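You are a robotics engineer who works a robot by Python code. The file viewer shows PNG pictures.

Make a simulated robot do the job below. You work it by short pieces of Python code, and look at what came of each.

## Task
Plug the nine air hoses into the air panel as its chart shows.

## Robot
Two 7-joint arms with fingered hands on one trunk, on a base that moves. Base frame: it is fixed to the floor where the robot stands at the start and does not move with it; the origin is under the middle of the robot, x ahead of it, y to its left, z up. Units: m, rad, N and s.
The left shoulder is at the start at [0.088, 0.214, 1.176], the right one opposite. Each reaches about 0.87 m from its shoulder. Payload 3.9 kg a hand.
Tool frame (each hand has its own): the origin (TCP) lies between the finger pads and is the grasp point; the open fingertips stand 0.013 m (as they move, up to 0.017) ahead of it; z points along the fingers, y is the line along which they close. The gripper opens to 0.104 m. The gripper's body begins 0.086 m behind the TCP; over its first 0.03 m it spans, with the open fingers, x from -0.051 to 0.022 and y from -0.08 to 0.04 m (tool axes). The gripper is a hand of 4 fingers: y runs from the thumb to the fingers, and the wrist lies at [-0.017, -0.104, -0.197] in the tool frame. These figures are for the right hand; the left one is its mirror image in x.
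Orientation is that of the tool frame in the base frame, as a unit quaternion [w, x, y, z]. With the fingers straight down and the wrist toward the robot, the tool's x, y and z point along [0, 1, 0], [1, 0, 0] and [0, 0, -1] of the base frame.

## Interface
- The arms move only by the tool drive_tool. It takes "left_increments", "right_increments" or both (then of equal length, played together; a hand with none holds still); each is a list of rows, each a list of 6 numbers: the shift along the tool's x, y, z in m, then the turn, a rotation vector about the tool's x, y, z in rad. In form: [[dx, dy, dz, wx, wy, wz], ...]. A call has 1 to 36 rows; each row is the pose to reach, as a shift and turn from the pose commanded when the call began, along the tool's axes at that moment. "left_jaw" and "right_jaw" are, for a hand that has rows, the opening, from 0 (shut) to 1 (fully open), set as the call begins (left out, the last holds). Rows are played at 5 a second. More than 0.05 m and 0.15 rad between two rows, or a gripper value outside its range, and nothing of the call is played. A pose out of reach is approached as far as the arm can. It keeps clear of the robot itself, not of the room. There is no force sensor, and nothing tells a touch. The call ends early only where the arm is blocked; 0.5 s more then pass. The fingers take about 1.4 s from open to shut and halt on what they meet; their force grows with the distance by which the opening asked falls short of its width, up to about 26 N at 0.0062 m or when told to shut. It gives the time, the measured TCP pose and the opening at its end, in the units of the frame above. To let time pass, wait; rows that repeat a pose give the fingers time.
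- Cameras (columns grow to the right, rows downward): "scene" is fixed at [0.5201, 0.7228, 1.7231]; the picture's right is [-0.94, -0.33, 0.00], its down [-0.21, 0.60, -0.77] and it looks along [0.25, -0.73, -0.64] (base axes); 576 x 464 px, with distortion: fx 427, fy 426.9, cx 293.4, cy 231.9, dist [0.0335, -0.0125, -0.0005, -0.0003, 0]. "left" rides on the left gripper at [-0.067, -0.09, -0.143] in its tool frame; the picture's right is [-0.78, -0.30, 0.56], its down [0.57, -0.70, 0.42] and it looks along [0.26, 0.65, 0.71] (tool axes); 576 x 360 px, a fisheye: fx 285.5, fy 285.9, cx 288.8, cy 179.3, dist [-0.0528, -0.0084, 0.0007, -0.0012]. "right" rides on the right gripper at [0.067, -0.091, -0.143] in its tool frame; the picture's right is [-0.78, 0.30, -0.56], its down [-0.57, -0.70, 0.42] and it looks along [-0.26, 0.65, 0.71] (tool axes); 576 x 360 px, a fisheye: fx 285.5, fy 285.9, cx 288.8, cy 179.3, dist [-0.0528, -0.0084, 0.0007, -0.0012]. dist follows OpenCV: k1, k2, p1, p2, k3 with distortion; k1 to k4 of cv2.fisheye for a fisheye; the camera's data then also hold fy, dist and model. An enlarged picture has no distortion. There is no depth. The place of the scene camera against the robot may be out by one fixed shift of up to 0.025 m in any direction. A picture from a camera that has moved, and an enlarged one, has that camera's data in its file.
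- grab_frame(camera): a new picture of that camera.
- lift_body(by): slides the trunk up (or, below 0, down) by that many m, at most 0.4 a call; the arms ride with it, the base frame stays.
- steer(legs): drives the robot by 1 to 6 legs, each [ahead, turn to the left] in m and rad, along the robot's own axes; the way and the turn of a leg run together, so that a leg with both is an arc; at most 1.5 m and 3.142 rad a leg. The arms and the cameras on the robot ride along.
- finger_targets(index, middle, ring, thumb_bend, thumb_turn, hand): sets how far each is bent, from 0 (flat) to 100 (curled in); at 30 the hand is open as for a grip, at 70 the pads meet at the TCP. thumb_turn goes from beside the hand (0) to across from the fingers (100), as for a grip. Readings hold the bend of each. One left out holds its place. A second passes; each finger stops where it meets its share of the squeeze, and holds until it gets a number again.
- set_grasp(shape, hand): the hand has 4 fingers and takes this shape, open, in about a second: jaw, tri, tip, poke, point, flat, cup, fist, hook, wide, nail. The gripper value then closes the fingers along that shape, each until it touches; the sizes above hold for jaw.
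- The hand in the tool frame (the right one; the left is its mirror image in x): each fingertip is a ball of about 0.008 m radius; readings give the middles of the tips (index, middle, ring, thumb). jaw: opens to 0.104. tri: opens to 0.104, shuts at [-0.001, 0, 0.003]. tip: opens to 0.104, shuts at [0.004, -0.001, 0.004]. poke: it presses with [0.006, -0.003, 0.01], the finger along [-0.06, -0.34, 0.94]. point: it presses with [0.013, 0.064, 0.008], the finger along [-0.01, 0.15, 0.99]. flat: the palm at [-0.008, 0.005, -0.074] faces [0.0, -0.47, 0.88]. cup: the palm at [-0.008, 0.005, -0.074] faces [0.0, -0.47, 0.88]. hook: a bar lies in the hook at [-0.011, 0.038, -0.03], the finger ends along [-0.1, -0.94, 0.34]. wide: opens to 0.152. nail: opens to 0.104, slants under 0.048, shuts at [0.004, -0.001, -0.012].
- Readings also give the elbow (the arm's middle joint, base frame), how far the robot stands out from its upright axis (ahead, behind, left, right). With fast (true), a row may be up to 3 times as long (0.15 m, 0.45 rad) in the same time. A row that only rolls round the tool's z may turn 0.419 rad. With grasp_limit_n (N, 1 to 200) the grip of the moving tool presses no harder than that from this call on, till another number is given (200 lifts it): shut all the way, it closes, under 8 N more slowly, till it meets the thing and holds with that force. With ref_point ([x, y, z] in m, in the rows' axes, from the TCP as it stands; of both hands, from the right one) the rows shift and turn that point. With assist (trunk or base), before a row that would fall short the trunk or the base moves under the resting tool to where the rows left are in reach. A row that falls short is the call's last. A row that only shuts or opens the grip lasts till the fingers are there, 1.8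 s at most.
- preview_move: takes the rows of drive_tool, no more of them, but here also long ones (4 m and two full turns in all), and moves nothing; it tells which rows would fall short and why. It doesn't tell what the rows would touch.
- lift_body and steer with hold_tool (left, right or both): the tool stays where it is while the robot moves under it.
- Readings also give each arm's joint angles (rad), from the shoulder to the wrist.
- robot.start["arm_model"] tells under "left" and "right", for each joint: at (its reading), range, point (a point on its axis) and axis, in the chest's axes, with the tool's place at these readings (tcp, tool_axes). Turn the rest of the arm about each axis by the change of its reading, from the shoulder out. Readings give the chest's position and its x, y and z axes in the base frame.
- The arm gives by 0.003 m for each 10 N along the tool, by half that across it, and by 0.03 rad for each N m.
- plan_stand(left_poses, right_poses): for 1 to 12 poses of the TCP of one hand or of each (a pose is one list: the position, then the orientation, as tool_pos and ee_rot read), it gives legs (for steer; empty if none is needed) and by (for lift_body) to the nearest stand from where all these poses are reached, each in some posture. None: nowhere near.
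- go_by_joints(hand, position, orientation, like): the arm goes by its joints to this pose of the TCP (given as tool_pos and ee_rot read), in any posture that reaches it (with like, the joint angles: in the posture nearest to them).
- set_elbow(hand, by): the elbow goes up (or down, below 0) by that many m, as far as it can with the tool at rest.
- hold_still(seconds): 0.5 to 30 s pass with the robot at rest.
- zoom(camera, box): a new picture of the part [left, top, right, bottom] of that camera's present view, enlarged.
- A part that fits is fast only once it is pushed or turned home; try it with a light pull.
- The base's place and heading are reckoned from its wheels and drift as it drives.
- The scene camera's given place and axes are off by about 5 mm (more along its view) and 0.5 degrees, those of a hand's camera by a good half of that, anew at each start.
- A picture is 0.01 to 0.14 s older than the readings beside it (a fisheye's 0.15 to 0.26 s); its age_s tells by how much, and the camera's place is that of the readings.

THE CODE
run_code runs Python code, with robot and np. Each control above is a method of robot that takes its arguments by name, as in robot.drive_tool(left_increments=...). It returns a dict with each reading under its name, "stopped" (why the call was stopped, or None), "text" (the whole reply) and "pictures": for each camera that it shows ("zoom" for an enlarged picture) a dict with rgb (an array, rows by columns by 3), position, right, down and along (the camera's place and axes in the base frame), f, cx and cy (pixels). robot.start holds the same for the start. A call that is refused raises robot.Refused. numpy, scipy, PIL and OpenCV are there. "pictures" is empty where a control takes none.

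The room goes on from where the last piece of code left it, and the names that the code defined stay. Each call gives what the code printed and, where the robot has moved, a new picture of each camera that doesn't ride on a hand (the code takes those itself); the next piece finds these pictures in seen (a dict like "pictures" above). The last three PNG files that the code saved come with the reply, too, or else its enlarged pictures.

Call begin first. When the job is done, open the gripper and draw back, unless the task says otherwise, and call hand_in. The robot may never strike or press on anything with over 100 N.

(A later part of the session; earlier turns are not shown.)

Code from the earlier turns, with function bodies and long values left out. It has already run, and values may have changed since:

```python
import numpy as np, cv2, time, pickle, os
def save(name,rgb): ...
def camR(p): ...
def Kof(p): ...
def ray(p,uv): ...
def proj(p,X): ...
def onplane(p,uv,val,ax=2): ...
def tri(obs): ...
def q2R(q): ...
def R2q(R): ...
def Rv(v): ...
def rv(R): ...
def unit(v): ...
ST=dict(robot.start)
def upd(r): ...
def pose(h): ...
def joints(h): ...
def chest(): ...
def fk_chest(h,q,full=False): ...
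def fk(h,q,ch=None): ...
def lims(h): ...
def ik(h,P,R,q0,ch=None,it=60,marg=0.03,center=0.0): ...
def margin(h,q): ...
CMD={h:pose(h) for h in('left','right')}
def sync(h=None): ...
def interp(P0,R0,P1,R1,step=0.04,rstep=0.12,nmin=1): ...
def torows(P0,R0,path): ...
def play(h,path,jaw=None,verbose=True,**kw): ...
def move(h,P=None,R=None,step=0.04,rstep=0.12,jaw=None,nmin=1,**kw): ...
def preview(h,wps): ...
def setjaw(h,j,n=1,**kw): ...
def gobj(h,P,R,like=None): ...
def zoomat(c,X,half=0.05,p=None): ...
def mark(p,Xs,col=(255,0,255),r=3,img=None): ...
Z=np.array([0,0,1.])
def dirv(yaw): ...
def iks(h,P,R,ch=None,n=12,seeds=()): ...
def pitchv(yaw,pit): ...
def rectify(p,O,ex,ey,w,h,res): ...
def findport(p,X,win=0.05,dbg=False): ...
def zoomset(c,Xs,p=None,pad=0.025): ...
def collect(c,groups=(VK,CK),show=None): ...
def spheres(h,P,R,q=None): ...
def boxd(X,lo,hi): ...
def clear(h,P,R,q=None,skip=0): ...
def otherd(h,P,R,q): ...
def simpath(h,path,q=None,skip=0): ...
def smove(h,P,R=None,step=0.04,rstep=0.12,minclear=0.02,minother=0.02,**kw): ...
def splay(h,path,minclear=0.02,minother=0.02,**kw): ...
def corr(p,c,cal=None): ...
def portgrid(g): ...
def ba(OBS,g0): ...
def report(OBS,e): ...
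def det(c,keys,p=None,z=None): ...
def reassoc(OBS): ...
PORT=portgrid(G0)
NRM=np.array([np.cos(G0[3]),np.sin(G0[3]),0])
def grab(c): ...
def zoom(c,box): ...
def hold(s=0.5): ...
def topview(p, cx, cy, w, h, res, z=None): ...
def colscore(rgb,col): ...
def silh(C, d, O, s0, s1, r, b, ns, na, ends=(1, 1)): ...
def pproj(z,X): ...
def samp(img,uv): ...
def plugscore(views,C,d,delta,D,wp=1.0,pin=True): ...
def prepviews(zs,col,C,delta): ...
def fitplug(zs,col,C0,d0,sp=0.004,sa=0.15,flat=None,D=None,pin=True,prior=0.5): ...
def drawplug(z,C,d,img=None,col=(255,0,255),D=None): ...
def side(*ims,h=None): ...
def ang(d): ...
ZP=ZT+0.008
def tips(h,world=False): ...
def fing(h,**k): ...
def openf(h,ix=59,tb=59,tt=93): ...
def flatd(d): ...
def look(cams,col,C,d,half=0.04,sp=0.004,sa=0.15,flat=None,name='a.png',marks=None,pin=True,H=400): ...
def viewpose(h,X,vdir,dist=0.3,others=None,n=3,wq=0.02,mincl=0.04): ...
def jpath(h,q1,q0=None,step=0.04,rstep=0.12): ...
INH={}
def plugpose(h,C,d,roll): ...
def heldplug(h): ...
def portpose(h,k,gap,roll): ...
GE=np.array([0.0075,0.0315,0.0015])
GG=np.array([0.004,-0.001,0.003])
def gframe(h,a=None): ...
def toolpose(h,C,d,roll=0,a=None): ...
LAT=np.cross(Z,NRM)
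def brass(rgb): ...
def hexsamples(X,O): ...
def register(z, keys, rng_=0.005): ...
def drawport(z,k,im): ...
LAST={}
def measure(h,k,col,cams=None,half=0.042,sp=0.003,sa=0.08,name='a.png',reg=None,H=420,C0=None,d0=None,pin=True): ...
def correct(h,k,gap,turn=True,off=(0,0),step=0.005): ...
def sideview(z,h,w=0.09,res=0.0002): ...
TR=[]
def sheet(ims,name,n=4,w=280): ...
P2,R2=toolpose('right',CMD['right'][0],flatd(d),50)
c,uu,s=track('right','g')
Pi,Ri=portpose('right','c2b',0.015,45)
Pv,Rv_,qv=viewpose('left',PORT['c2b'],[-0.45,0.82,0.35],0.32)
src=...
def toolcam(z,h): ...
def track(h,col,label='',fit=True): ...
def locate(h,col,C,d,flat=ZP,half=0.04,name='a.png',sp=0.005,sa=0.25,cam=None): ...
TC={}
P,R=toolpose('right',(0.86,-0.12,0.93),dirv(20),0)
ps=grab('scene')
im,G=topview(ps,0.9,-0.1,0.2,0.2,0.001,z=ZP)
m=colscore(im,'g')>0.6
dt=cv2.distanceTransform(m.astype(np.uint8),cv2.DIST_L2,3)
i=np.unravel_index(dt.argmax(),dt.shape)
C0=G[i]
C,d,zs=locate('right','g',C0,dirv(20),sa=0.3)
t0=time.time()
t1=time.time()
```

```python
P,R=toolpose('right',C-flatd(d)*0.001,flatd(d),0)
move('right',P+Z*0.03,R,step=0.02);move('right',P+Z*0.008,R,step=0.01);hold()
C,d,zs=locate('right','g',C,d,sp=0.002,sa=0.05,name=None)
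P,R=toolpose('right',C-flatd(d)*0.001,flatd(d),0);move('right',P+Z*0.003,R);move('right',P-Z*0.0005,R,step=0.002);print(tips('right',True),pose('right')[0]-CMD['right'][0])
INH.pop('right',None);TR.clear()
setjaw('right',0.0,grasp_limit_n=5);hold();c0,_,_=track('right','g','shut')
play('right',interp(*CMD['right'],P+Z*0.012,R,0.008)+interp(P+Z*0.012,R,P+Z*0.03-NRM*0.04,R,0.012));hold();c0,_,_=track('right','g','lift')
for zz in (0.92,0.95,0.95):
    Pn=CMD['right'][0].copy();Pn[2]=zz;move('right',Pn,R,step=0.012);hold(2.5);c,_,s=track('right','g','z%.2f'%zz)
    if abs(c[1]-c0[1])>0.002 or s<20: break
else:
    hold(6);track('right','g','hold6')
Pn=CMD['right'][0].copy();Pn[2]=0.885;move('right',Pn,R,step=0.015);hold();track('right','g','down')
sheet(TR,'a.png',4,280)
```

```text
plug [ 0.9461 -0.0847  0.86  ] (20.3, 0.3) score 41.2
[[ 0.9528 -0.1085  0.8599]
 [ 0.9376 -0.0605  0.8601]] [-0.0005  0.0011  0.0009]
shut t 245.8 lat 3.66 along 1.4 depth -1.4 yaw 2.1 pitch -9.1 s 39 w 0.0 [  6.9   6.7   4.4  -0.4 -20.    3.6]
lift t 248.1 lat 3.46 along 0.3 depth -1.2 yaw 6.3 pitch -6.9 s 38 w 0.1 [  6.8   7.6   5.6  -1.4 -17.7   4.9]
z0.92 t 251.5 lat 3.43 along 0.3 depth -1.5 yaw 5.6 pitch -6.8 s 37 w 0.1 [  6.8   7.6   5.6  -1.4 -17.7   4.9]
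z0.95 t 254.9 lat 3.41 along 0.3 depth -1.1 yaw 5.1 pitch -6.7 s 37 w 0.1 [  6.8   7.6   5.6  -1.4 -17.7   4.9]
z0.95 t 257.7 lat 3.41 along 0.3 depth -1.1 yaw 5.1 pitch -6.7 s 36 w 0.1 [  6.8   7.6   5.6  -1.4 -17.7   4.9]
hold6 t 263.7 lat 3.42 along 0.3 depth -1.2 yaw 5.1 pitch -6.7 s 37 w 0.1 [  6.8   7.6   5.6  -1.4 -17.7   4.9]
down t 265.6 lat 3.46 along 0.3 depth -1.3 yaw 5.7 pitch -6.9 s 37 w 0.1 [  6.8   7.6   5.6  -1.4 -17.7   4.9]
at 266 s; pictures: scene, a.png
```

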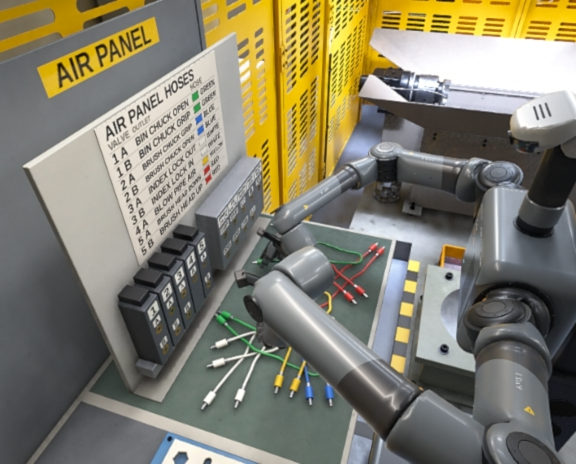

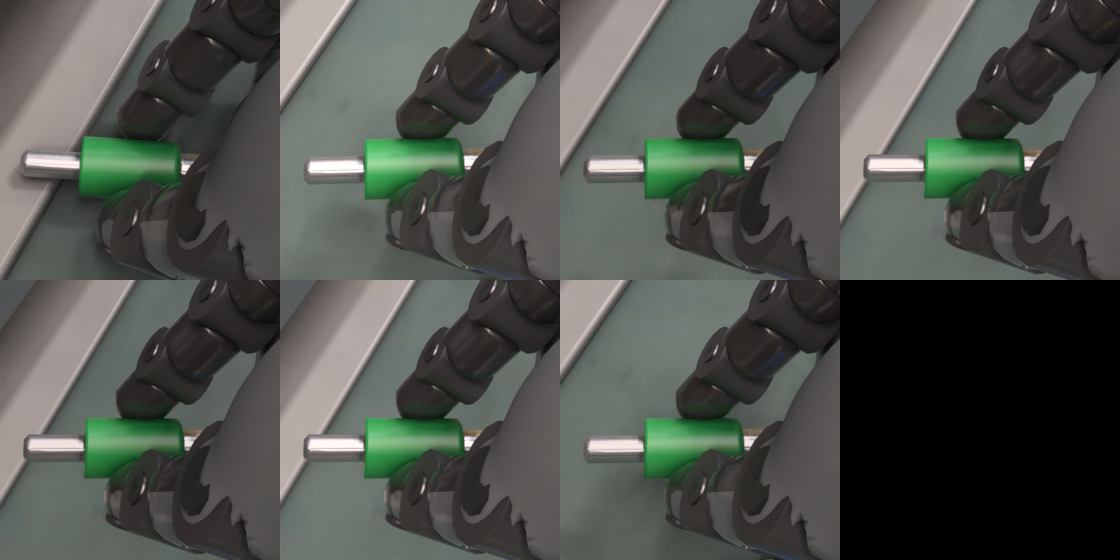

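```python
TR.clear();R0=CMD['right'][1];P0=CMD['right'][0];dd=R0@gframe('right')[1];Cc=P0+R0@gframe('right')[0]
Pv,Rv_,qv=viewpose('left',Cc,[0.0,0.93,0.3],0.3)
print(splay('left',jpath('left',qv)));hold(2);c0,_,_=track('right','g','leftmoved')
SV=[]
def sv():
    z=zoomat('left',Cc,0.035);SV.append(np.rot90(z['rgb'],2).copy())
sv()
for roll in (15,30,45,0):
    P2,R2=toolpose('right',Cc,dd,roll);move('right',P2,R2,rstep=0.07);hold(1.5);c,_,s=track('right','g','roll%d'%roll);sv()
    if s<20:break
sheet(TR+SV,'a.png',len(TR),230)
```

```text
view left cost 0.001 dir [-0.02  0.95  0.31] dist 0.31 q [ 1.11  1.07 -1.38  1.46 -0.46  0.89 -0.64] P [0.868 0.033 0.951]
True
leftmoved t 271.1 lat 3.48 along 0.3 depth -1.3 yaw 5.5 pitch -6.9 s 37 w 0.1 [  6.8   7.6   5.6  -1.4 -17.7   4.9]
roll15 t 273.9 lat 3.51 along 0.3 depth -1.3 yaw 5.4 pitch -7.0 s 35 w 0.1 [  6.8   7.6   5.6  -1.4 -17.7   4.9]
roll30 t 276.5 lat 3.57 along 0.3 depth -1.2 yaw 4.3 pitch -7.4 s 33 w 0.1 [  6.8   7.6   5.6  -1.4 -17.7   4.9]
roll45 t 279.4 lat 3.58 along 0.3 depth -1.0 yaw 5.2 pitch -7.6 s 36 w 0.1 [  6.8   7.6   5.6  -1.4 -17.7   4.9]
roll0 t 283.7 lat 3.59 along 0.3 depth -1.0 yaw 5.0 pitch -6.9 s 37 w 0.1 [  6.8   7.6   5.6  -1.4 -17.7   4.9]
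at 284 s; pictures: scene, a.png
```

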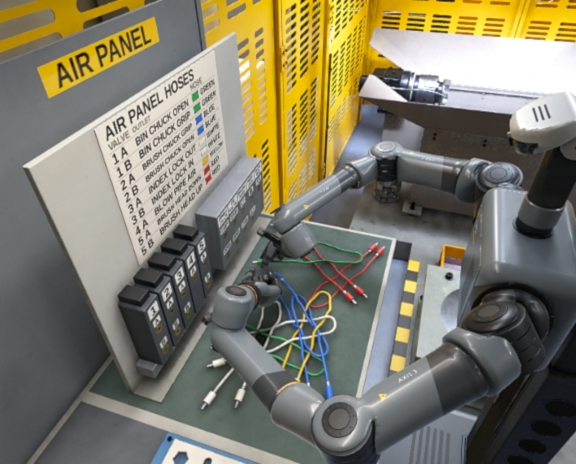

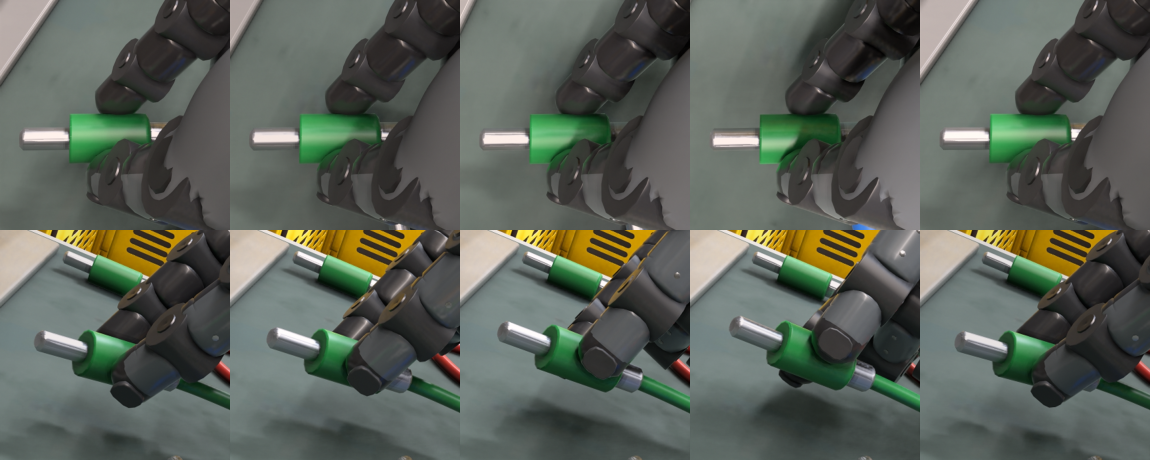

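```python
c,uu,s=track('right','g');INH['right']=(c,uu)
Pi,Ri=portpose('right','c2b',0.012,20);qi,_=ik('right',Pi,Ri,joints('right'),center=0.2);print(qi,clear('right',*portpose('right','c2b',-0.016,20),qi,skip=2))
Pv,Rv_,qv=viewpose('left',PORT['c2b'],[-0.45,0.87,0.15],0.32,others=spheres('right',Pi,Ri,qi))
print(splay('left',jpath('left',qv)))
print(smove('right',Pi-NRM*0.01,Ri,step=0.015,rstep=0.07,minclear=0.015),move('right',Pi,Ri,step=0.012));hold()
measure('right','c2b','g',half=0.045)
if LAST['s']>25:
    correct('right','c2b',0.004);hold()
    measure('right','c2b','g',name='b.png');track('right','g')
```

```text
t 283.7 lat 3.59 along 0.3 depth -0.9 yaw 5.0 pitch -7.0 s 36 w 0.1 [  6.8   7.6   5.6  -1.4 -17.7   4.9]
[ 1.6847  0.6973 -1.6206  1.3017 -1.8028  1.4359 -0.027 ] (0.005572548533948295, (2, 7))
view left cost 0.000 dir [-0.45  0.88  0.15] dist 0.32 q [ 0.75  1.15 -0.95  1.73 -0.68  1.   -0.45] P [0.782 0.035 0.986]
NOT MOVED {'err': np.float64(0.0), 'marg': 0.77, 'clear': (0.058, (2, 12)), 'other': 0.019, 'jump': 0.08, 'q': array([ 0.8 ,  1.18, -1.02,  1.74, -0.62,  0.97, -0.48])}
False
True True
 reg right [-0.9 -0.1 -0.3] q 0.58; reg left [-1.  -0.5  1.8] q 0.50;
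 tip gap 10.8 left 0.4 up 0.6 | yaw 2.2 pitch 12.3 | score 33 | inhand [ 2.2 -2.8  8.5] [ 0.81 -0.37  0.45] w 0.0007
 reg right [-1.  -0.3 -0.1] q 0.20; reg left [-1.3 -0.6  2. ] q 0.47;
 tip gap 2.6 left 0.5 up 1.4 | yaw -0.9 pitch 1.0 | score 35 | inhand [ 3.9 -3.9 10.3] [ 0.83 -0.36  0.43] w 0.0007
 t 289.0 lat 0.48 along 1.3 depth 2.9 yaw 12.5 pitch 8.1 s 27 w 0.7 [  6.8   7.6   5.6  -1.4 -17.7   4.9]
at 289 s; pictures: scene, a.png, b.png
```

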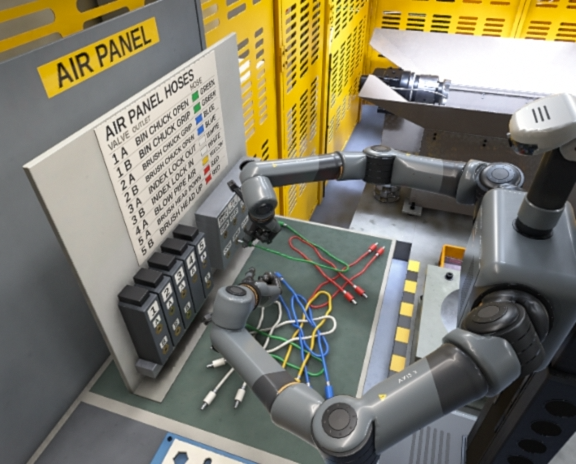

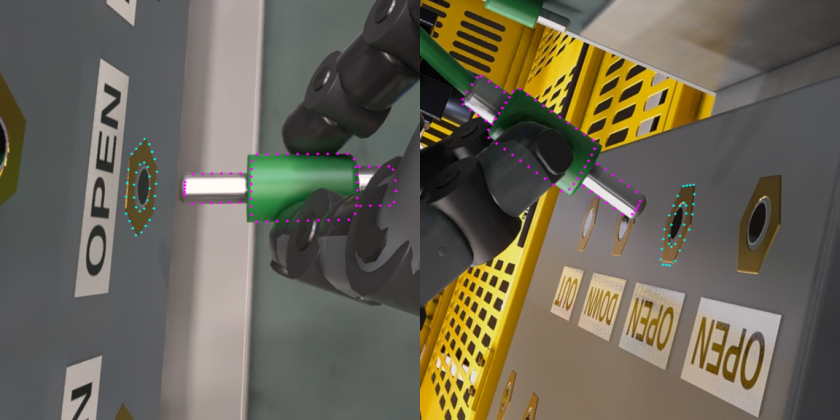

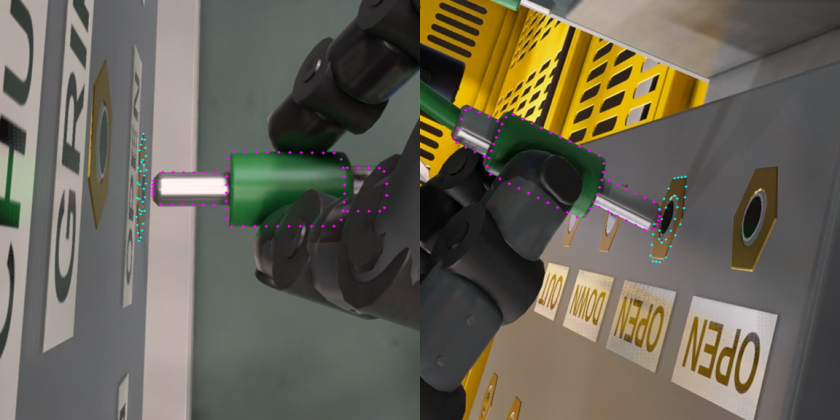

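```python
correct('right','c2b',0.0025,turn=False)
correct('right','c2b',-0.008,turn=False,step=0.004);hold();print(pose('right')[0]-CMD['right'][0],tips('right').ravel(),ST['right_gripper_width'])
zs=[zoomat(c,PORT['c2b']-NRM*0.012,0.04) for c in('right','left')];save('a.png',side(*[z['rgb'] for z in zs],h=450))
```

```text
[-0.0021 -0.0014  0.0008] [ 0.0073  0.0086  0.0054 -0.0016 -0.0153  0.0041] 0.0001
at 291 s; pictures: scene, a.png
```

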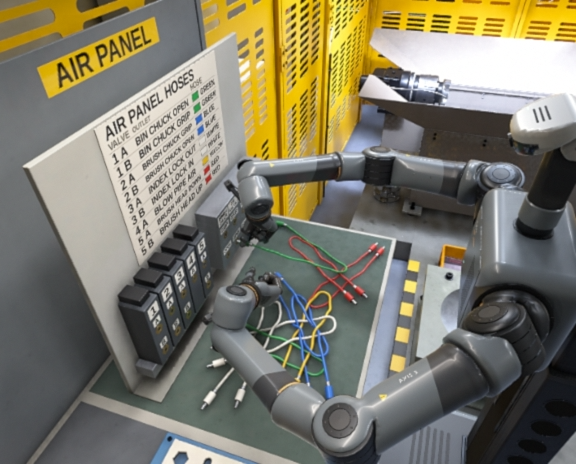

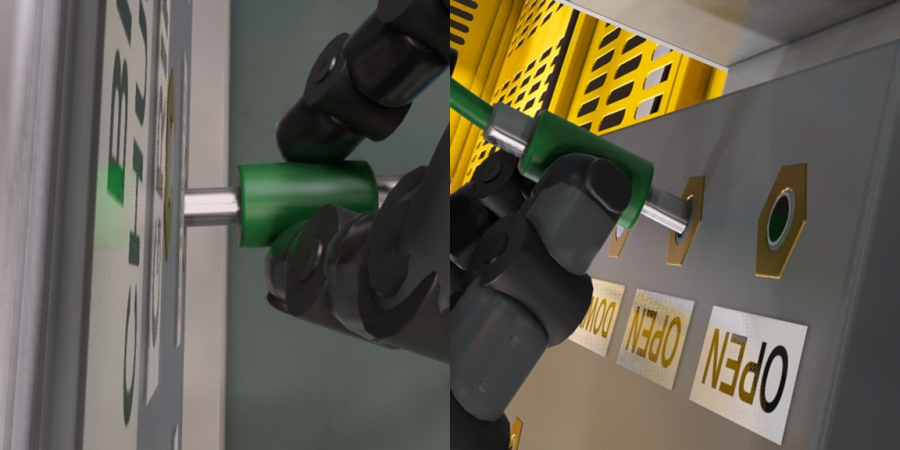

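```python
ims=[]
def push(h,dx,step=0.003,**kw):
    P,R=CMD[h];ok=move(h,P+NRM*dx,R,step=step,**kw);hold();e=pose(h)[0]-CMD[h][0]
    print('push',dx,'lag %.1f lat %.1f up %.1f'%(-e@NRM*1e3,e@LAT*1e3,e[2]*1e3),(tips(h).ravel()*1e3).round(1),ST[h+'_gripper_width']);return ok
setjaw('right',0.0,grasp_limit_n=16)
for dx in (0.004,0.004):
    push('right',dx);ims+=[zoomat(c,PORT['c2b']-NRM*0.012,0.04)['rgb'] for c in('right','left')]
sheet(ims,'a.png',4,300)
```

```text
push 0.004 lag 1.9 lat -1.6 up 0.5 [  7.1   7.4   5.3  -1.9 -16.    4.3] 0.0001
push 0.004 lag 3.4 lat 0.7 up 1.5 [  6.8   6.7   4.7  -1.  -16.    3.3] 0.0001
at 294 s; pictures: scene, a.png
```

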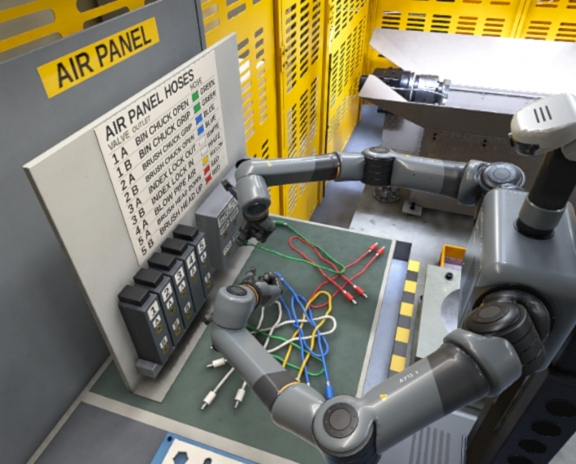

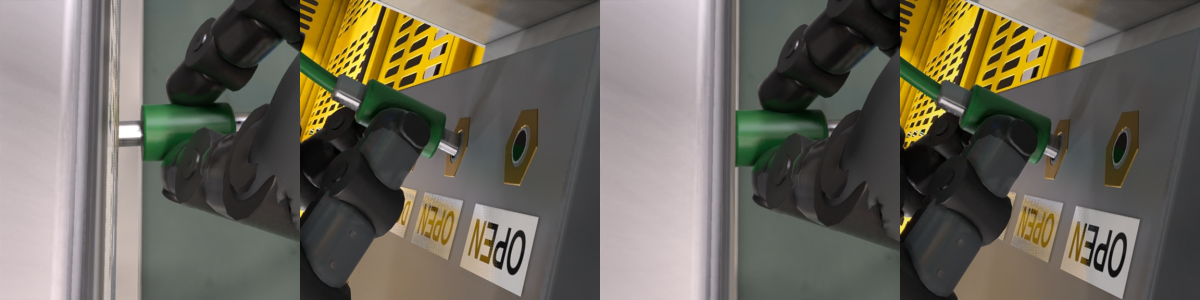

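```python
ims=[]
for dx in (0.003,0.002,0.002):
    push('right',dx);ims+=[zoomat('left',PORT['c2b']-NRM*0.012,0.03)['rgb']]
ims+=[zoomat('scene',PORT['c2b']-NRM*0.012,0.06)['rgb']]
sheet(ims,'a.png',4,300)
```

```text
push 0.003 lag 5.1 lat 1.7 up 1.4 [  6.6   8.5   4.9  -1.  -16.    3.3] 0.0001
push 0.002 lag 4.4 lat -0.2 up 0.9 [  6.6   8.5   4.9  -1.  -16.    3.3] 0.0001
push 0.002 lag 6.5 lat -0.7 up 0.3 [  6.6   8.5   4.9  -1.  -16.    3.3] 0.0001
at 297 s; pictures: scene, a.png
```

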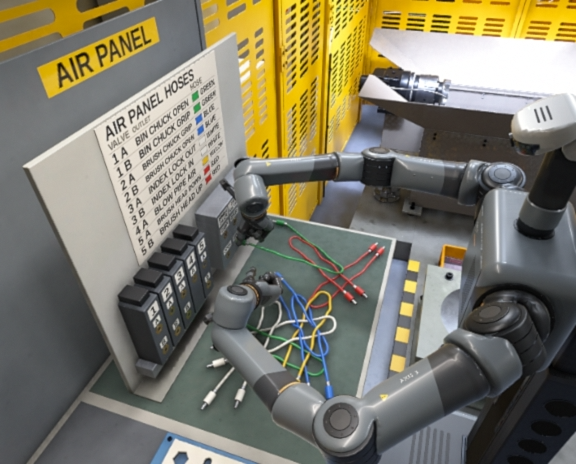

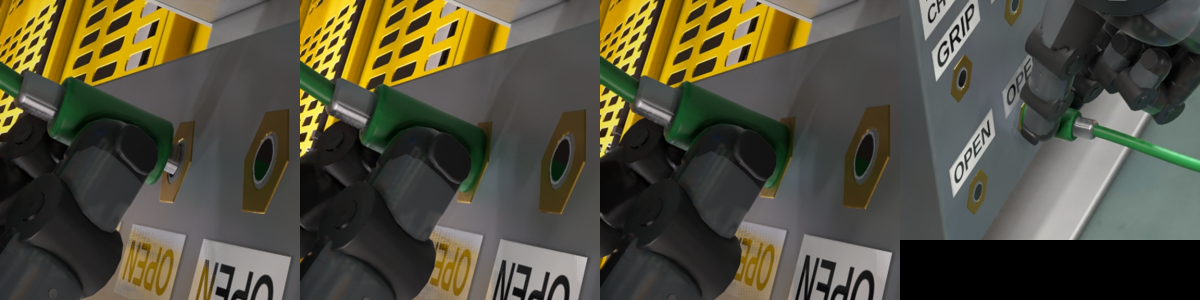

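```python
push('right',-0.0065);push('right',-0.002)
ims=[zoomat('left',PORT['c2b']-NRM*0.012,0.03)['rgb']]
push('right',0.002)
setjaw('right',0.28);print(tips('right'))
P,R=CMD['right'];up=R@gframe('right')[2]
play('right',interp(P,R,P-NRM*0.008+up*0.012,R,0.008)+interp(P-NRM*0.008+up*0.012,R,P-NRM*0.07+up*0.05,R,0.02));hold()
zs=[zoomat(c,PORT['c2b']-NRM*0.02,0.04) for c in('left','scene')]
ims+=[z['rgb'] for z in zs];sheet(ims,'a.png',3,380)
zs=[register(z,['c1b','c3b'] if i else ['c1b'])[0] for i,z in enumerate(zs)]
C,d,s=fitplug(zs,'g',PORT['c2b']-NRM*0.0125,NRM,0.002,0.05,pin=False);print((C-PORT['c2b'])@np.array([NRM,LAT,Z]).T,ang(d),s)
```

```text
push -0.0065 lag 0.9 lat -0.4 up 0.7 [  7.4   7.3   4.7  -0.4 -15.8   3.6] 0.0001
push -0.002 lag -0.5 lat 0.8 up 0.1 [  7.4   7.3   4.7   0.2 -17.1   3.9] 0.0001
push 0.002 lag 1.2 lat 0.7 up 0.2 [  7.4   7.3   4.7   0.2 -17.1   3.9] 0.0001
[[ 0.0091  0.0217  0.0041]
 [ 0.0008 -0.0238  0.0035]]
[-0.0125  0.0009 -0.0002] (0.3, 1.6) 28.131077647209167
at 305 s; pictures: scene, a.png
```

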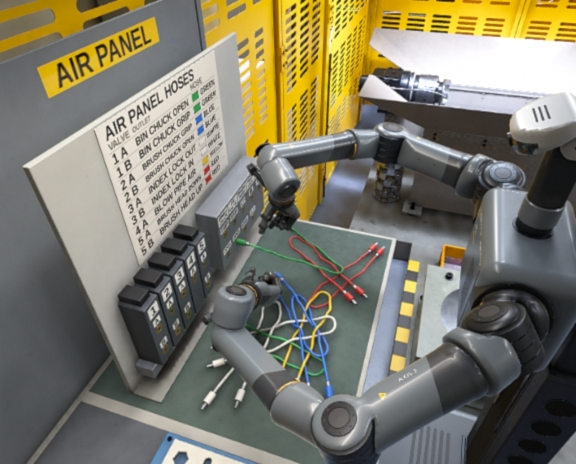

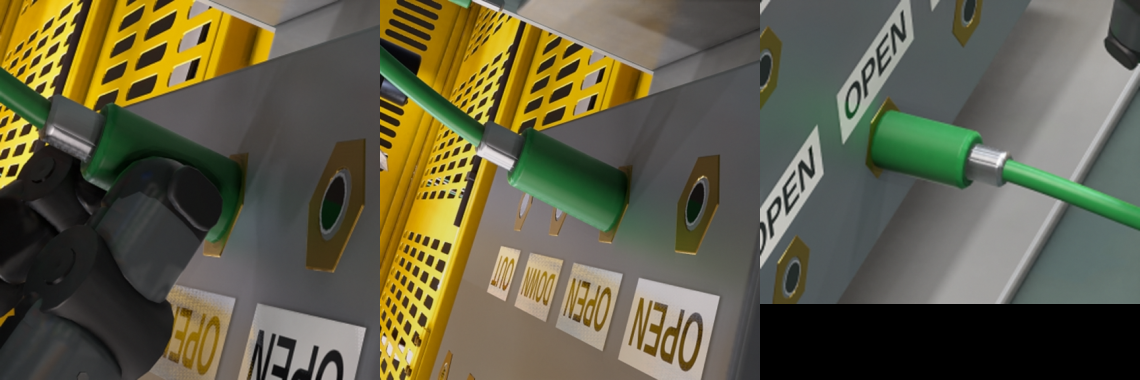

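```python
DONE={'c2b':'gB'}
src=r'''
def overview(cams=('scene',),name='o.png',res=0.001):
    ims=[]
    for c in cams:
        p=grab(c);Xs=np.array([[x_,y_,ZP] for x_ in (0.53,0.76,0.99) for y_ in (-0.35,0.03,0.41)]);uv=proj(p,Xs);H,W=p['rgb'].shape[:2]
        z=zoom(c,np.r_[np.maximum(uv.min(0),0),np.minimum(uv.max(0),[W,H])]) if c=='scene' else p
        im,G=topview(z,0.76,0.03,0.78,0.48,res,z=ZP);im=im.copy()
        for x_ in np.arange(0.6,1.0,0.1):
            r=int((1.0-x_)/res);cv2.line(im,(0,r),(8,r),(255,255,0),1);cv2.putText(im,'%.1f'%x_,(10,r+4),0,0.4,(255,255,0),1)
        for y_ in np.arange(-0.3,0.45,0.1):
            q=int((0.42-y_)/res);cv2.line(im,(q,im.shape[0]-8),(q,im.shape[0]),(255,255,0),1);cv2.putText(im,'%.1f'%y_,(q-12,im.shape[0]-10),0,0.4,(255,255,0),1)
        ims.append(im)
    save(name,np.vstack(ims))
def px(u,v): return np.array([1.0-v*0.001,0.42-u*0.001,ZP])
def pxplug(tip,cen): T,C=px(*tip),px(*cen);return C,unit(T-C)
'''
open('/workdir/lib16.py','w').write(src);exec(src)
smove('left',CMD['left'][0]+[-0.06,0.1,0.08])
HOME={}
for h,s in (('left',1),('right',-1)):
    P,R=toolpose(h,(0.66,0.47*s,1.08),pitchv(-25*s,10),45);q,e=ik(h,P,R,[0.5,1.5,-0.7,2.0,-1.2,1.0,-0.6],center=0.3);print(q,e,clear(h,P,R,q),fk(h,q)[2][3]);HOME[h]=(P,R,q)
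for h in ('left','right'): print(splay(h,jpath(h,HOME[h][2])),joints(h))
hold();overview(('scene','left'))
```

```text
[ 1.2529  2.4426 -1.5446  1.8267 -0.7412  1.1583 -1.9734] 9.015226532541022e-05 (0.14615000672643708, (1, 4)) [0.2269 0.4554 1.279 ]
[ 1.2422  2.4352 -1.5382  1.8187 -0.7345  1.1576 -1.9802] 8.801437213821746e-05 (0.23402094344210767, (0, 0)) [ 0.2276 -0.4537  1.2799]
True [ 0.82   2.522 -1.339  1.88  -0.449  1.03  -2.166]
True [ 1.004  2.468 -1.403  1.831 -0.586  1.107 -2.065]
at 314 s; pictures: scene, o.png
```

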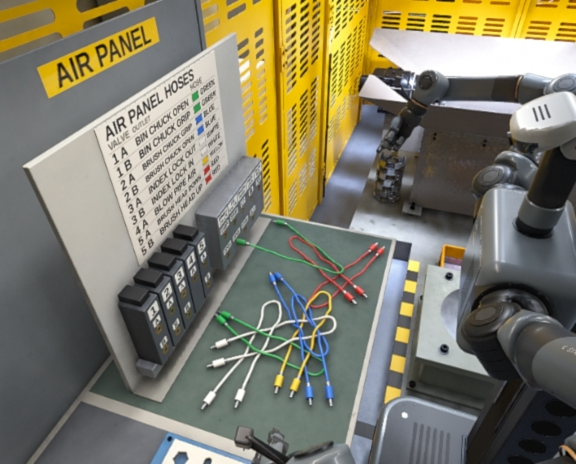

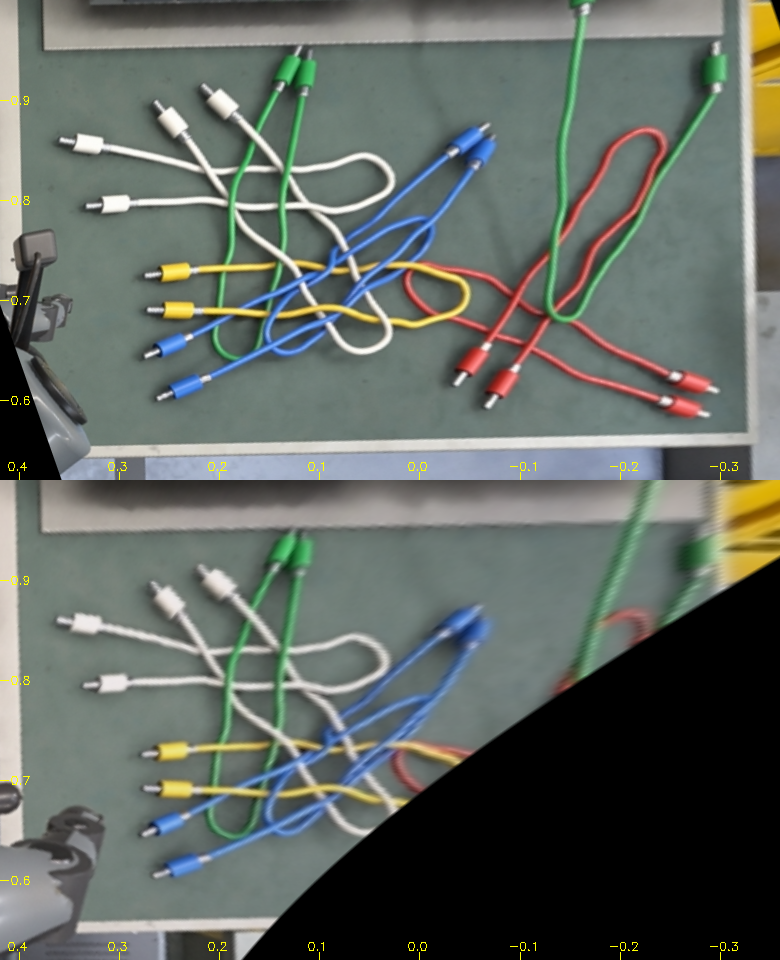

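```python
s_=open('/workdir/lib8.py').read().replace("D['rp'],0.0018,9,6","D['rp'],0.0024,9,6").replace("D['rp'],0.0018,6,5","D['rp'],0.0024,6,5").replace("lp=0.016","lp=0.017")
open('/workdir/lib8.py','w').write(s_);exec(s_);TIP=0.0295;GA=35
src=r'''
QN=np.array([1.2,1.1,-1.2,1.6,-1.6,1.2,-0.4])
def bestik(h,P,R,n=3,wq=0.05,pos6=True):
    o=iks(h,P,R,None,n,[QN,joints(h)]);o=[q for q in o if q[5]>0.25 or not pos6]
    if not o: return None
    return max(o,key=lambda q:min(margin(h,q),0.5)-wq*np.linalg.norm(q-joints(h))+min(clear(h,P,R,q,13)[0],0.05)*5)
def goto(h,P,R,q=None,lift=0.07,minclear=0.012):
    # to a pose by way of a point above it
    Pa=P+Z*lift;qa=bestik(h,Pa,R) if q is None else ik(h,Pa,R,q)[0]
    if qa is None: print('no ik');return False
    path=jpath(h,qa);path+=interp(*path[-1],P,R,0.03,0.1)
    return splay(h,path,minclear=minclear,minother=0.012)
def gohome(h): return splay(h,jpath(h,HOME[h][2]),minclear=0.012,minother=0.012)
def touchdown(h,P,R,lag=0.0012):
    move(h,P+Z*0.005,R,step=0.006);hold();e0=(pose(h)[0]-CMD[h][0])[2];out=[]
    for dz in (0.002,0.0005,-0.001,-0.0025,-0.004):
        move(h,P+Z*dz,R);e=(pose(h)[0]-CMD[h][0])[2]-e0;out.append(round(e*1e3,1))
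        if e>lag and dz<0.001: break
    print('touch lag',out,'tips z',tips(h,True)[:,2])
def hover(h,col,C,d,jaw=0.30,z=0.035,**kw):
    if ST[h+'_shape']!='tip': upd(robot.set_grasp(shape='tip',hand=h))
    setjaw(h,jaw);P,R=toolpose(h,C,flatd(d),0)
    if not goto(h,P+Z*z,R,**kw): return None
    hold();return True
'''
open('/workdir/lib17.py','w').write(src);exec(src)
C,d=pxplug((487,124),(467,142));C2,d2=pxplug((493,132),(481,154));print(C,ang(d),C2,ang(d2))
hover('left','b',C,d)
C,d,zs=locate('left','b',C,d,sp=0.002,sa=0.1,half=0.05)
C2,d2,s=fitplug(zs,'b',C2,d2,0.002,0.1,flat=ZP);print(C2,ang(d2),s,joints('left'))
save('a.png',drawplug(zs[0],C2,d2,drawplug(zs[0],C,d),(0,255,0)))
```

```text
[ 0.858 -0.047  0.86 ] (-48.0, 0.0) [ 0.846 -0.061  0.86 ] (-28.6, 0.0)
plug [ 0.8589 -0.0455  0.86  ] (-51.6, 0.2) score 26.0
[ 0.845  -0.0595  0.86  ] (-33.3, -0.1) 12.595710515975952 [ 1.382  0.583 -1.339  1.637 -2.445  1.503 -0.567]
at 321 s; pictures: scene, a.png
```

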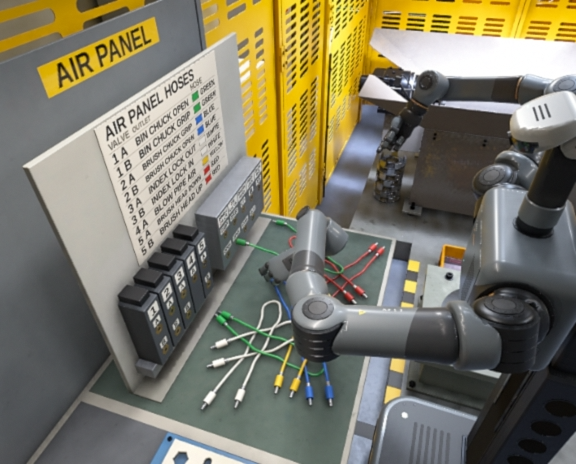

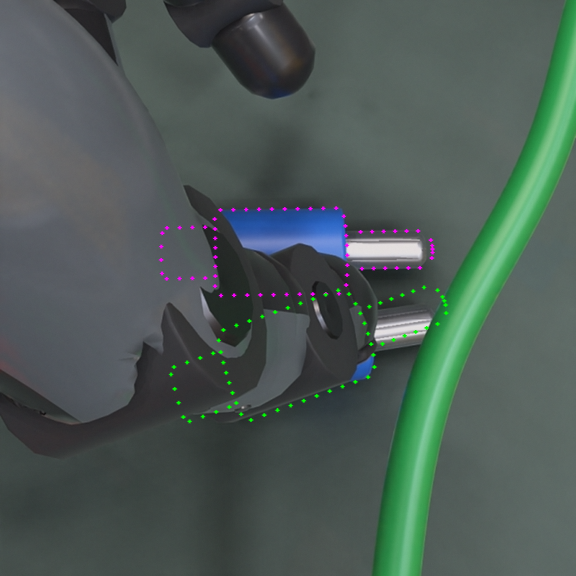

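```python
h='left';d0=flatd(d);rt=np.cross(d0,Z);P,R=toolpose(h,C,d0,0);T=tips(h);print(T)
def tipat(X,i): return np.array(X)-R@T[i]
M=((C-d0*0.022)+(C2-flatd(d2)*0.022))/2;M[2]=0.8635
move(h,tipat(M,1)+Z*0.025,R,step=0.02);move(h,tipat(M,1),R,step=0.006);print(tips(h,True))
move(h,tipat(M+rt*0.016,1),R,step=0.005)
move(h,tipat(M+rt*0.007+d0*0.012,1),R,step=0.005)
move(h,tipat(M+rt*0.020+d0*0.018,1),R,step=0.005)
move(h,P+Z*0.012,R,step=0.006);hold()
C,d,zs=locate(h,'b',C,d,sp=0.003,sa=0.1,half=0.05)
```

```text
[[-0.009   0.0229  0.0042]
 [-0.0001 -0.0241  0.0024]]
[[ 0.874  -0.0058  0.864 ]
 [ 0.838  -0.0372  0.8649]]
plug [ 0.8575 -0.0459  0.86  ] (-53.6, 0.3) score 32.5
at 328 s; pictures: scene, a.png
```

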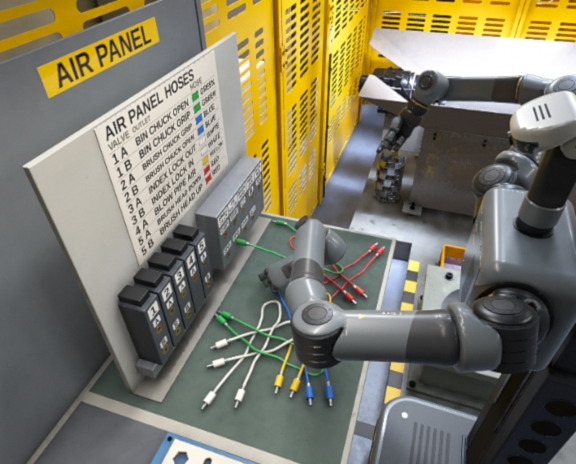

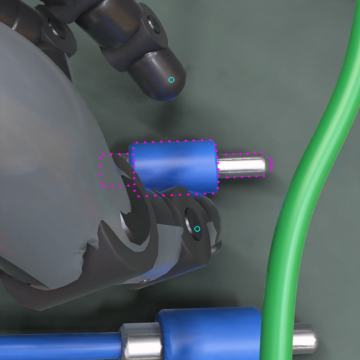

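```python
src=r'''
def grip(h,col,C,d,back=0.001,N=5,lift=0.02,lag=0.0012,roll=None):
    T=tips(h);d0=flatd(d);P,R=toolpose(h,C,d0,0)
    if roll is None:
        e=R@(T[0]-T[1]);roll=float(np.clip(np.degrees(np.arcsin(e[2]/np.linalg.norm(e))),-3,3))*0.6
    P,R=toolpose(h,[C[0],C[1],ZP]-d0*back,d0,roll)
    touchdown(h,P,R,lag);INH.pop(h,None);TR.clear()
    setjaw(h,0.0,grasp_limit_n=N);hold();track(h,col,'shut')
    P,R=CMD[h];move(h,P+Z*lift,R,step=0.008);hold();track(h,col,'lift');hold(2);c,uu,s=track(h,col,'hold');INH[h]=(c,uu)
    sheet(TR,'g.png',3,280);return s
'''
open('/workdir/lib18.py','w').write(src);exec(src)
grip('left','b',C,d)
```

```text
touch lag [np.float64(-0.4), np.float64(-1.7), np.float64(-0.6), np.float64(1.1), np.float64(3.0)] tips z [0.8605 0.8609]
shut t 334.3 lat 7.12 along -1.6 depth -1.3 yaw 4.6 pitch -11.9 s 32 w 5.6 [ -7.2   7.2   3.9  -1.2 -20.4   3.6]
lift t 335.9 lat 7.17 along -3.8 depth -0.6 yaw -2.1 pitch -3.6 s 20 w 0.2 [-7.   3.7  4.2 -0.4 -7.8  3.5]
hold t 337.9 lat 7.12 along -3.8 depth -0.1 yaw -2.3 pitch -3.6 s 21 w 0.2 [-7.2  1.8  3.9  1.5 -7.8  3.3]
at 338 s; pictures: scene, g.png
```

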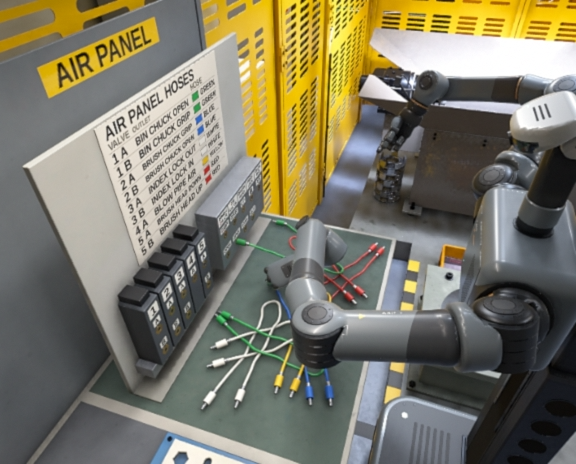

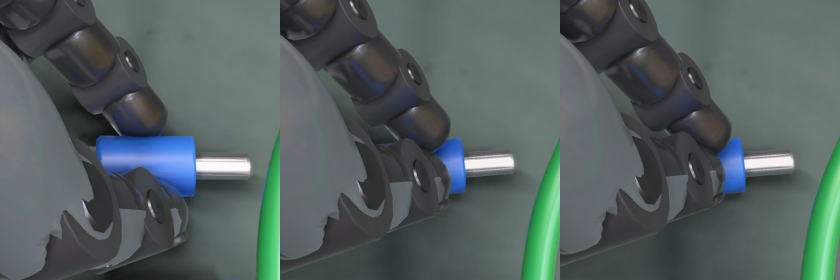

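```python
def setmode(m,a=None):
    global GA,GG,GE,SHAPE
    SHAPE=m
    if m=='tip': GA=35 if a is None else a;GG=np.array([0.004,-0.001,0.003]);GE=np.array([0.0075,0.0315,0.0015])
    else: GA=18 if a is None else a;GG=np.array([0.0045,-0.001,-0.0115]);GE=np.array([0.006,0.0315,0.0008])
setmode('nail');h='left'
move(h,CMD[h][0]+Z*0.015)
upd(robot.set_grasp(shape='nail',hand=h));setjaw(h,0.29);print(tips(h),ST[h+'_bend'])
P,R=toolpose(h,C,flatd(d),0);print(smove(h,P+Z*0.035,R,minclear=0.0));move(h,P+Z*0.02,R);hold()
C,d,zs=locate(h,'b',C,d,sp=0.004,sa=0.15,half=0.05);print(joints(h))
```

```text
[[-0.0097  0.0208 -0.0116]
 [-0.001  -0.0247 -0.0128]] [71.0, 93.0, 95.0, 50.0, 100.0]
True
plug [ 0.8585 -0.0453  0.86  ] (-53.3, 0.1) score 36.8
[ 1.438  0.478 -1.391  1.422 -2.295  1.506 -0.908]
at 344 s; pictures: scene, a.png
```

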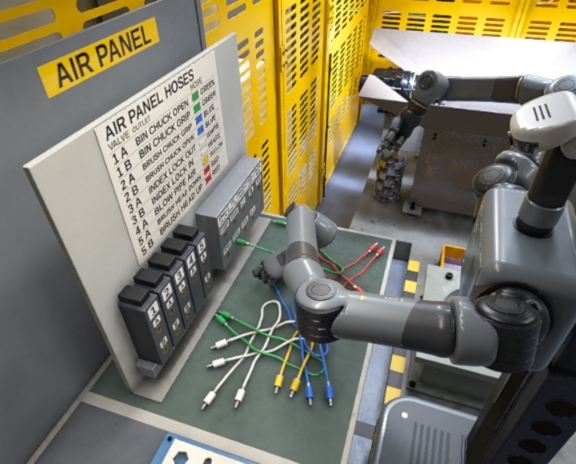

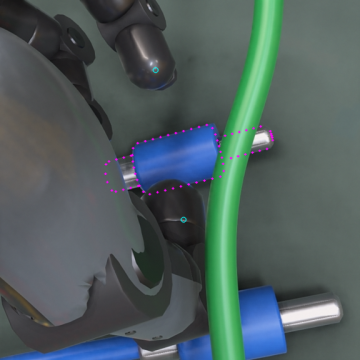

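```python
h='left';move(h,CMD[h][0]+Z*0.02);setmode('tip');P,R=toolpose(h,C,flatd(d),0);move(h,P+Z*0.04,R)
upd(robot.set_grasp(shape='tip',hand=h));setjaw(h,0.62);T=tips(h);print(T)
d0=flatd(d);rt=np.cross(d0,Z)
# thumb between the plugs, index far enough out to stay clear of the first plug
M=C+rt*0.019-d0*0.004;M[2]=0.864
move(h,tipat(M,1)+Z*0.03,R,step=0.02);move(h,tipat(M,1),R,step=0.008);move(h,tipat(M+rt*0.036,1),R,step=0.006);print(tips(h,True))
move(h,tipat(M+rt*0.03,1)+Z*0.03,R,step=0.01);move(h,P+Z*0.03,R);setjaw(h,0.30);move(h,P+Z*0.012,R);hold()
Pv,Rv_,qv=viewpose('right',C,unit(d0*0.9+rt*0.25+Z*0.22),0.27,mincl=0.03)
print(simpath('right',jpath('right',qv)))
C,d,zs=locate(h,'b',C,d,sp=0.004,sa=0.15,half=0.07)
```

```text
[[-0.0105  0.0394  0.0035]
 [-0.0005 -0.0418  0.003 ]]
[[ 0.8716 -0.0194  0.8635]
 [ 0.8121 -0.0741  0.865 ]]
view right cost 0.009 dir [ 0.24 -0.93  0.28] dist 0.26 q [ 1.05  1.07 -1.51  1.22  0.02  1.34 -1.13] P [ 0.864 -0.116  0.97 ]
{'err': np.float64(0.0), 'marg': 0.2, 'clear': (0.029, (2, 12)), 'other': 0.049, 'jump': 0.1, 'q': array([ 0.94,  1.03, -1.3 ,  1.19, -0.13,  1.36, -1.04])}
plug [ 0.8569 -0.0466  0.86  ] (-53.4, -0.1) score 39.2
at 356 s; pictures: scene, a.png
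```

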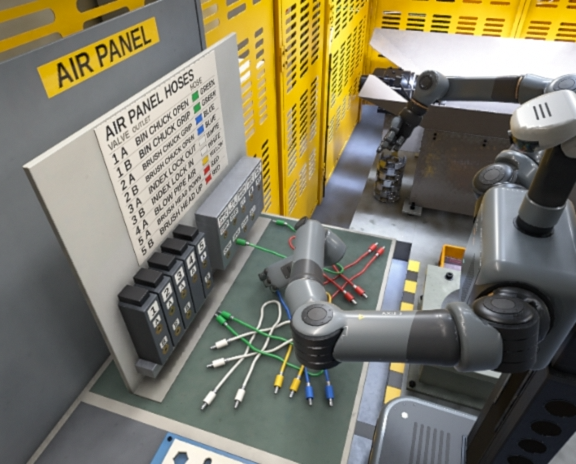

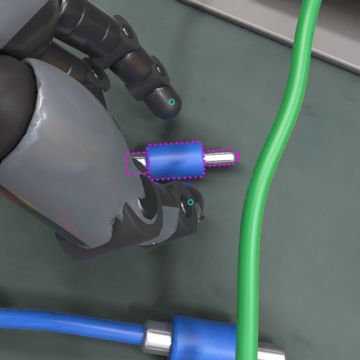

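```python
Pv,Rv_,qv=viewpose('right',C,unit(d0*0.9+rt*0.3+Z*0.22),0.31,mincl=0.03)
print(splay('right',jpath('right',qv),minother=0.015))
FV=[];Cw=C.copy();dw=flatd(d)
def fv(lab=''):
    z=zoomat('right',Cw+Z*0.008,0.045);v=unit(Cw-z['position']);ex=unit(np.cross(v,Z));ey=np.cross(v,ex)
    im,G=rectify(z,Cw+Z*0.012,ex,ey,0.08,0.06,0.0002);im=((im/255.)**0.7*255).astype(np.uint8)
    cv2.putText(im,lab,(5,18),0,0.6,(255,255,0),2);FV.append(im);T=tips('left');print(lab,'D %.1f'%(np.linalg.norm(T[0]-T[1])*1e3),(T.ravel()*1e3).round(1),tips('left',True)[:,2],ST['left_gripper_width'])
P,R=toolpose('left',C-dw*0.001,dw,0)
move('left',P+Z*0.004,R,step=0.005);hold();e0=pose('left')[0]-CMD['left'][0];print(e0)
move('left',P+Z*(0.0015-e0[2]),R);hold();fv('open')
setjaw('left',0,grasp_limit_n=8);hold();fv('shut8')
move('left',CMD['left'][0]+Z*0.008,R,step=0.004);hold();fv('lift')
hold(3);fv('hold')
move('left',CMD['left'][0]+Z*0.015,R,step=0.005);hold();fv('lift2')
hold(3);fv('hold')
sheet(FV,'a.png',3,400)
```

```text
view right cost 0.001 dir [ 0.3  -0.93  0.23] dist 0.31 q [ 1.    0.93 -1.33  0.84 -0.08  1.65 -0.95] P [ 0.891 -0.168  0.982]
True
[-0.0004 -0.0023  0.0009]
open D 49.0 [ -8.8  23.5   4.3   0.2 -24.7   3.4] [0.8627 0.8629] 0.0318
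shut8 D 26.1 [ -8.4   9.5   4.2   1.3 -14.7   3. ] [0.8642 0.8621] 0.0109
lift D 26.8 [ -8.4   9.5   4.2   1.1 -15.4   1.7] [0.8704 0.8695] 0.0109
hold D 26.8 [ -8.4   9.5   4.2   1.1 -15.4   1.7] [0.8703 0.8694] 0.0113
lift2 D 25.8 [ -8.5  10.2   3.9  -0.5 -14.3   2.1] [0.8853 0.8846] 0.0109
hold D 23.1 [ -7.8   8.8   3.7  -0.1 -12.9   2. ] [0.8852 0.8843] 0.0079
at 375 s; pictures: scene, a.png
```

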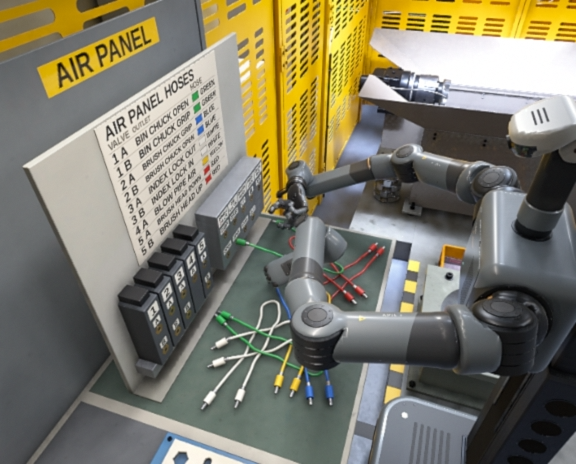

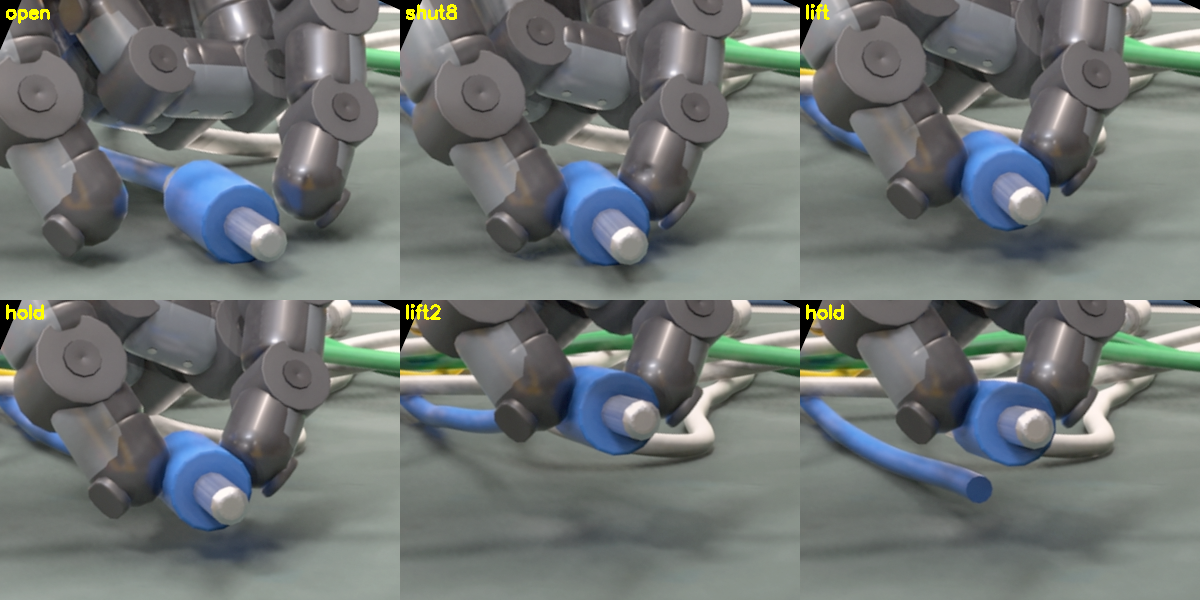

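```python
h='left';move(h,CMD[h][0]+Z*0.02);setmode('nail')
upd(robot.set_grasp(shape='nail',hand=h));setjaw(h,0.29)
P,R=toolpose(h,C,flatd(d),0);print(smove(h,P+Z*0.035,R,minclear=0.0,minother=0.005));move(h,P+Z*0.018,R);hold()
C,d,zs=locate(h,'b',C,d,sp=0.005,sa=0.2,half=0.06)
```

```text
True
plug [ 0.8568 -0.0471  0.86  ] (-53.8, -0.4) score 33.9
at 381 s; pictures: scene, a.png
```

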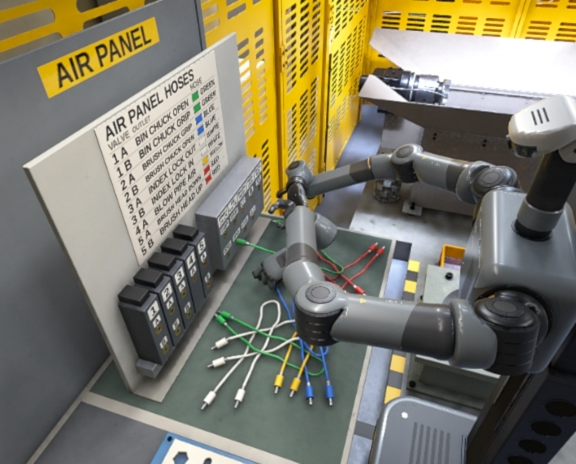

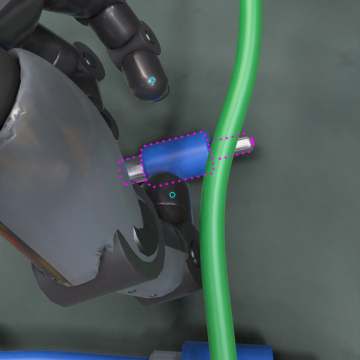

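```python
FV=[];Cw=C.copy();dw=flatd(d);P,R=toolpose('left',C-dw*0.001,dw,0)
touchdown('left',P,R,0.001);hold();fv('open')
setjaw('left',0,grasp_limit_n=5);hold();fv('shut5')
move('left',CMD['left'][0]+Z*0.009,R,step=0.004);hold();fv('lift')
hold(4);fv('hold')
move('left',CMD['left'][0]+Z*0.012,R,step=0.005);hold();fv('lift2')
hold(8);fv('hold')
sheet(FV,'a.png',3,400)
```

```text
touch lag [np.float64(0.1), np.float64(0.9), np.float64(-0.9), np.float64(0.1), np.float64(0.5)] tips z [0.8591 0.8594]
open D 46.7 [ -8.9  22.1 -11.9  -1.2 -23.9 -12.9] [0.8593 0.8594] 0.0304
shut5 D 27.5 [ -7.7  12.1 -11.4  -1.3 -14.5 -13.9] [0.8584 0.8597] 0.0134
lift D 29.0 [ -8.1  12.4 -12.4   0.2 -15.3 -13.8] [0.8672 0.8669] 0.0128
hold D 29.0 [ -8.1  12.4 -12.4   0.2 -15.3 -13.8] [0.8672 0.8669] 0.0128
lift2 D 29.0 [ -8.1  12.4 -12.4   0.2 -15.3 -13.8] [0.8787 0.8784] 0.0128
hold D 29.0 [ -8.1  12.4 -12.4   0.2 -15.3 -13.8] [0.8786 0.8783] 0.0128
at 404 s; pictures: scene, a.png
```

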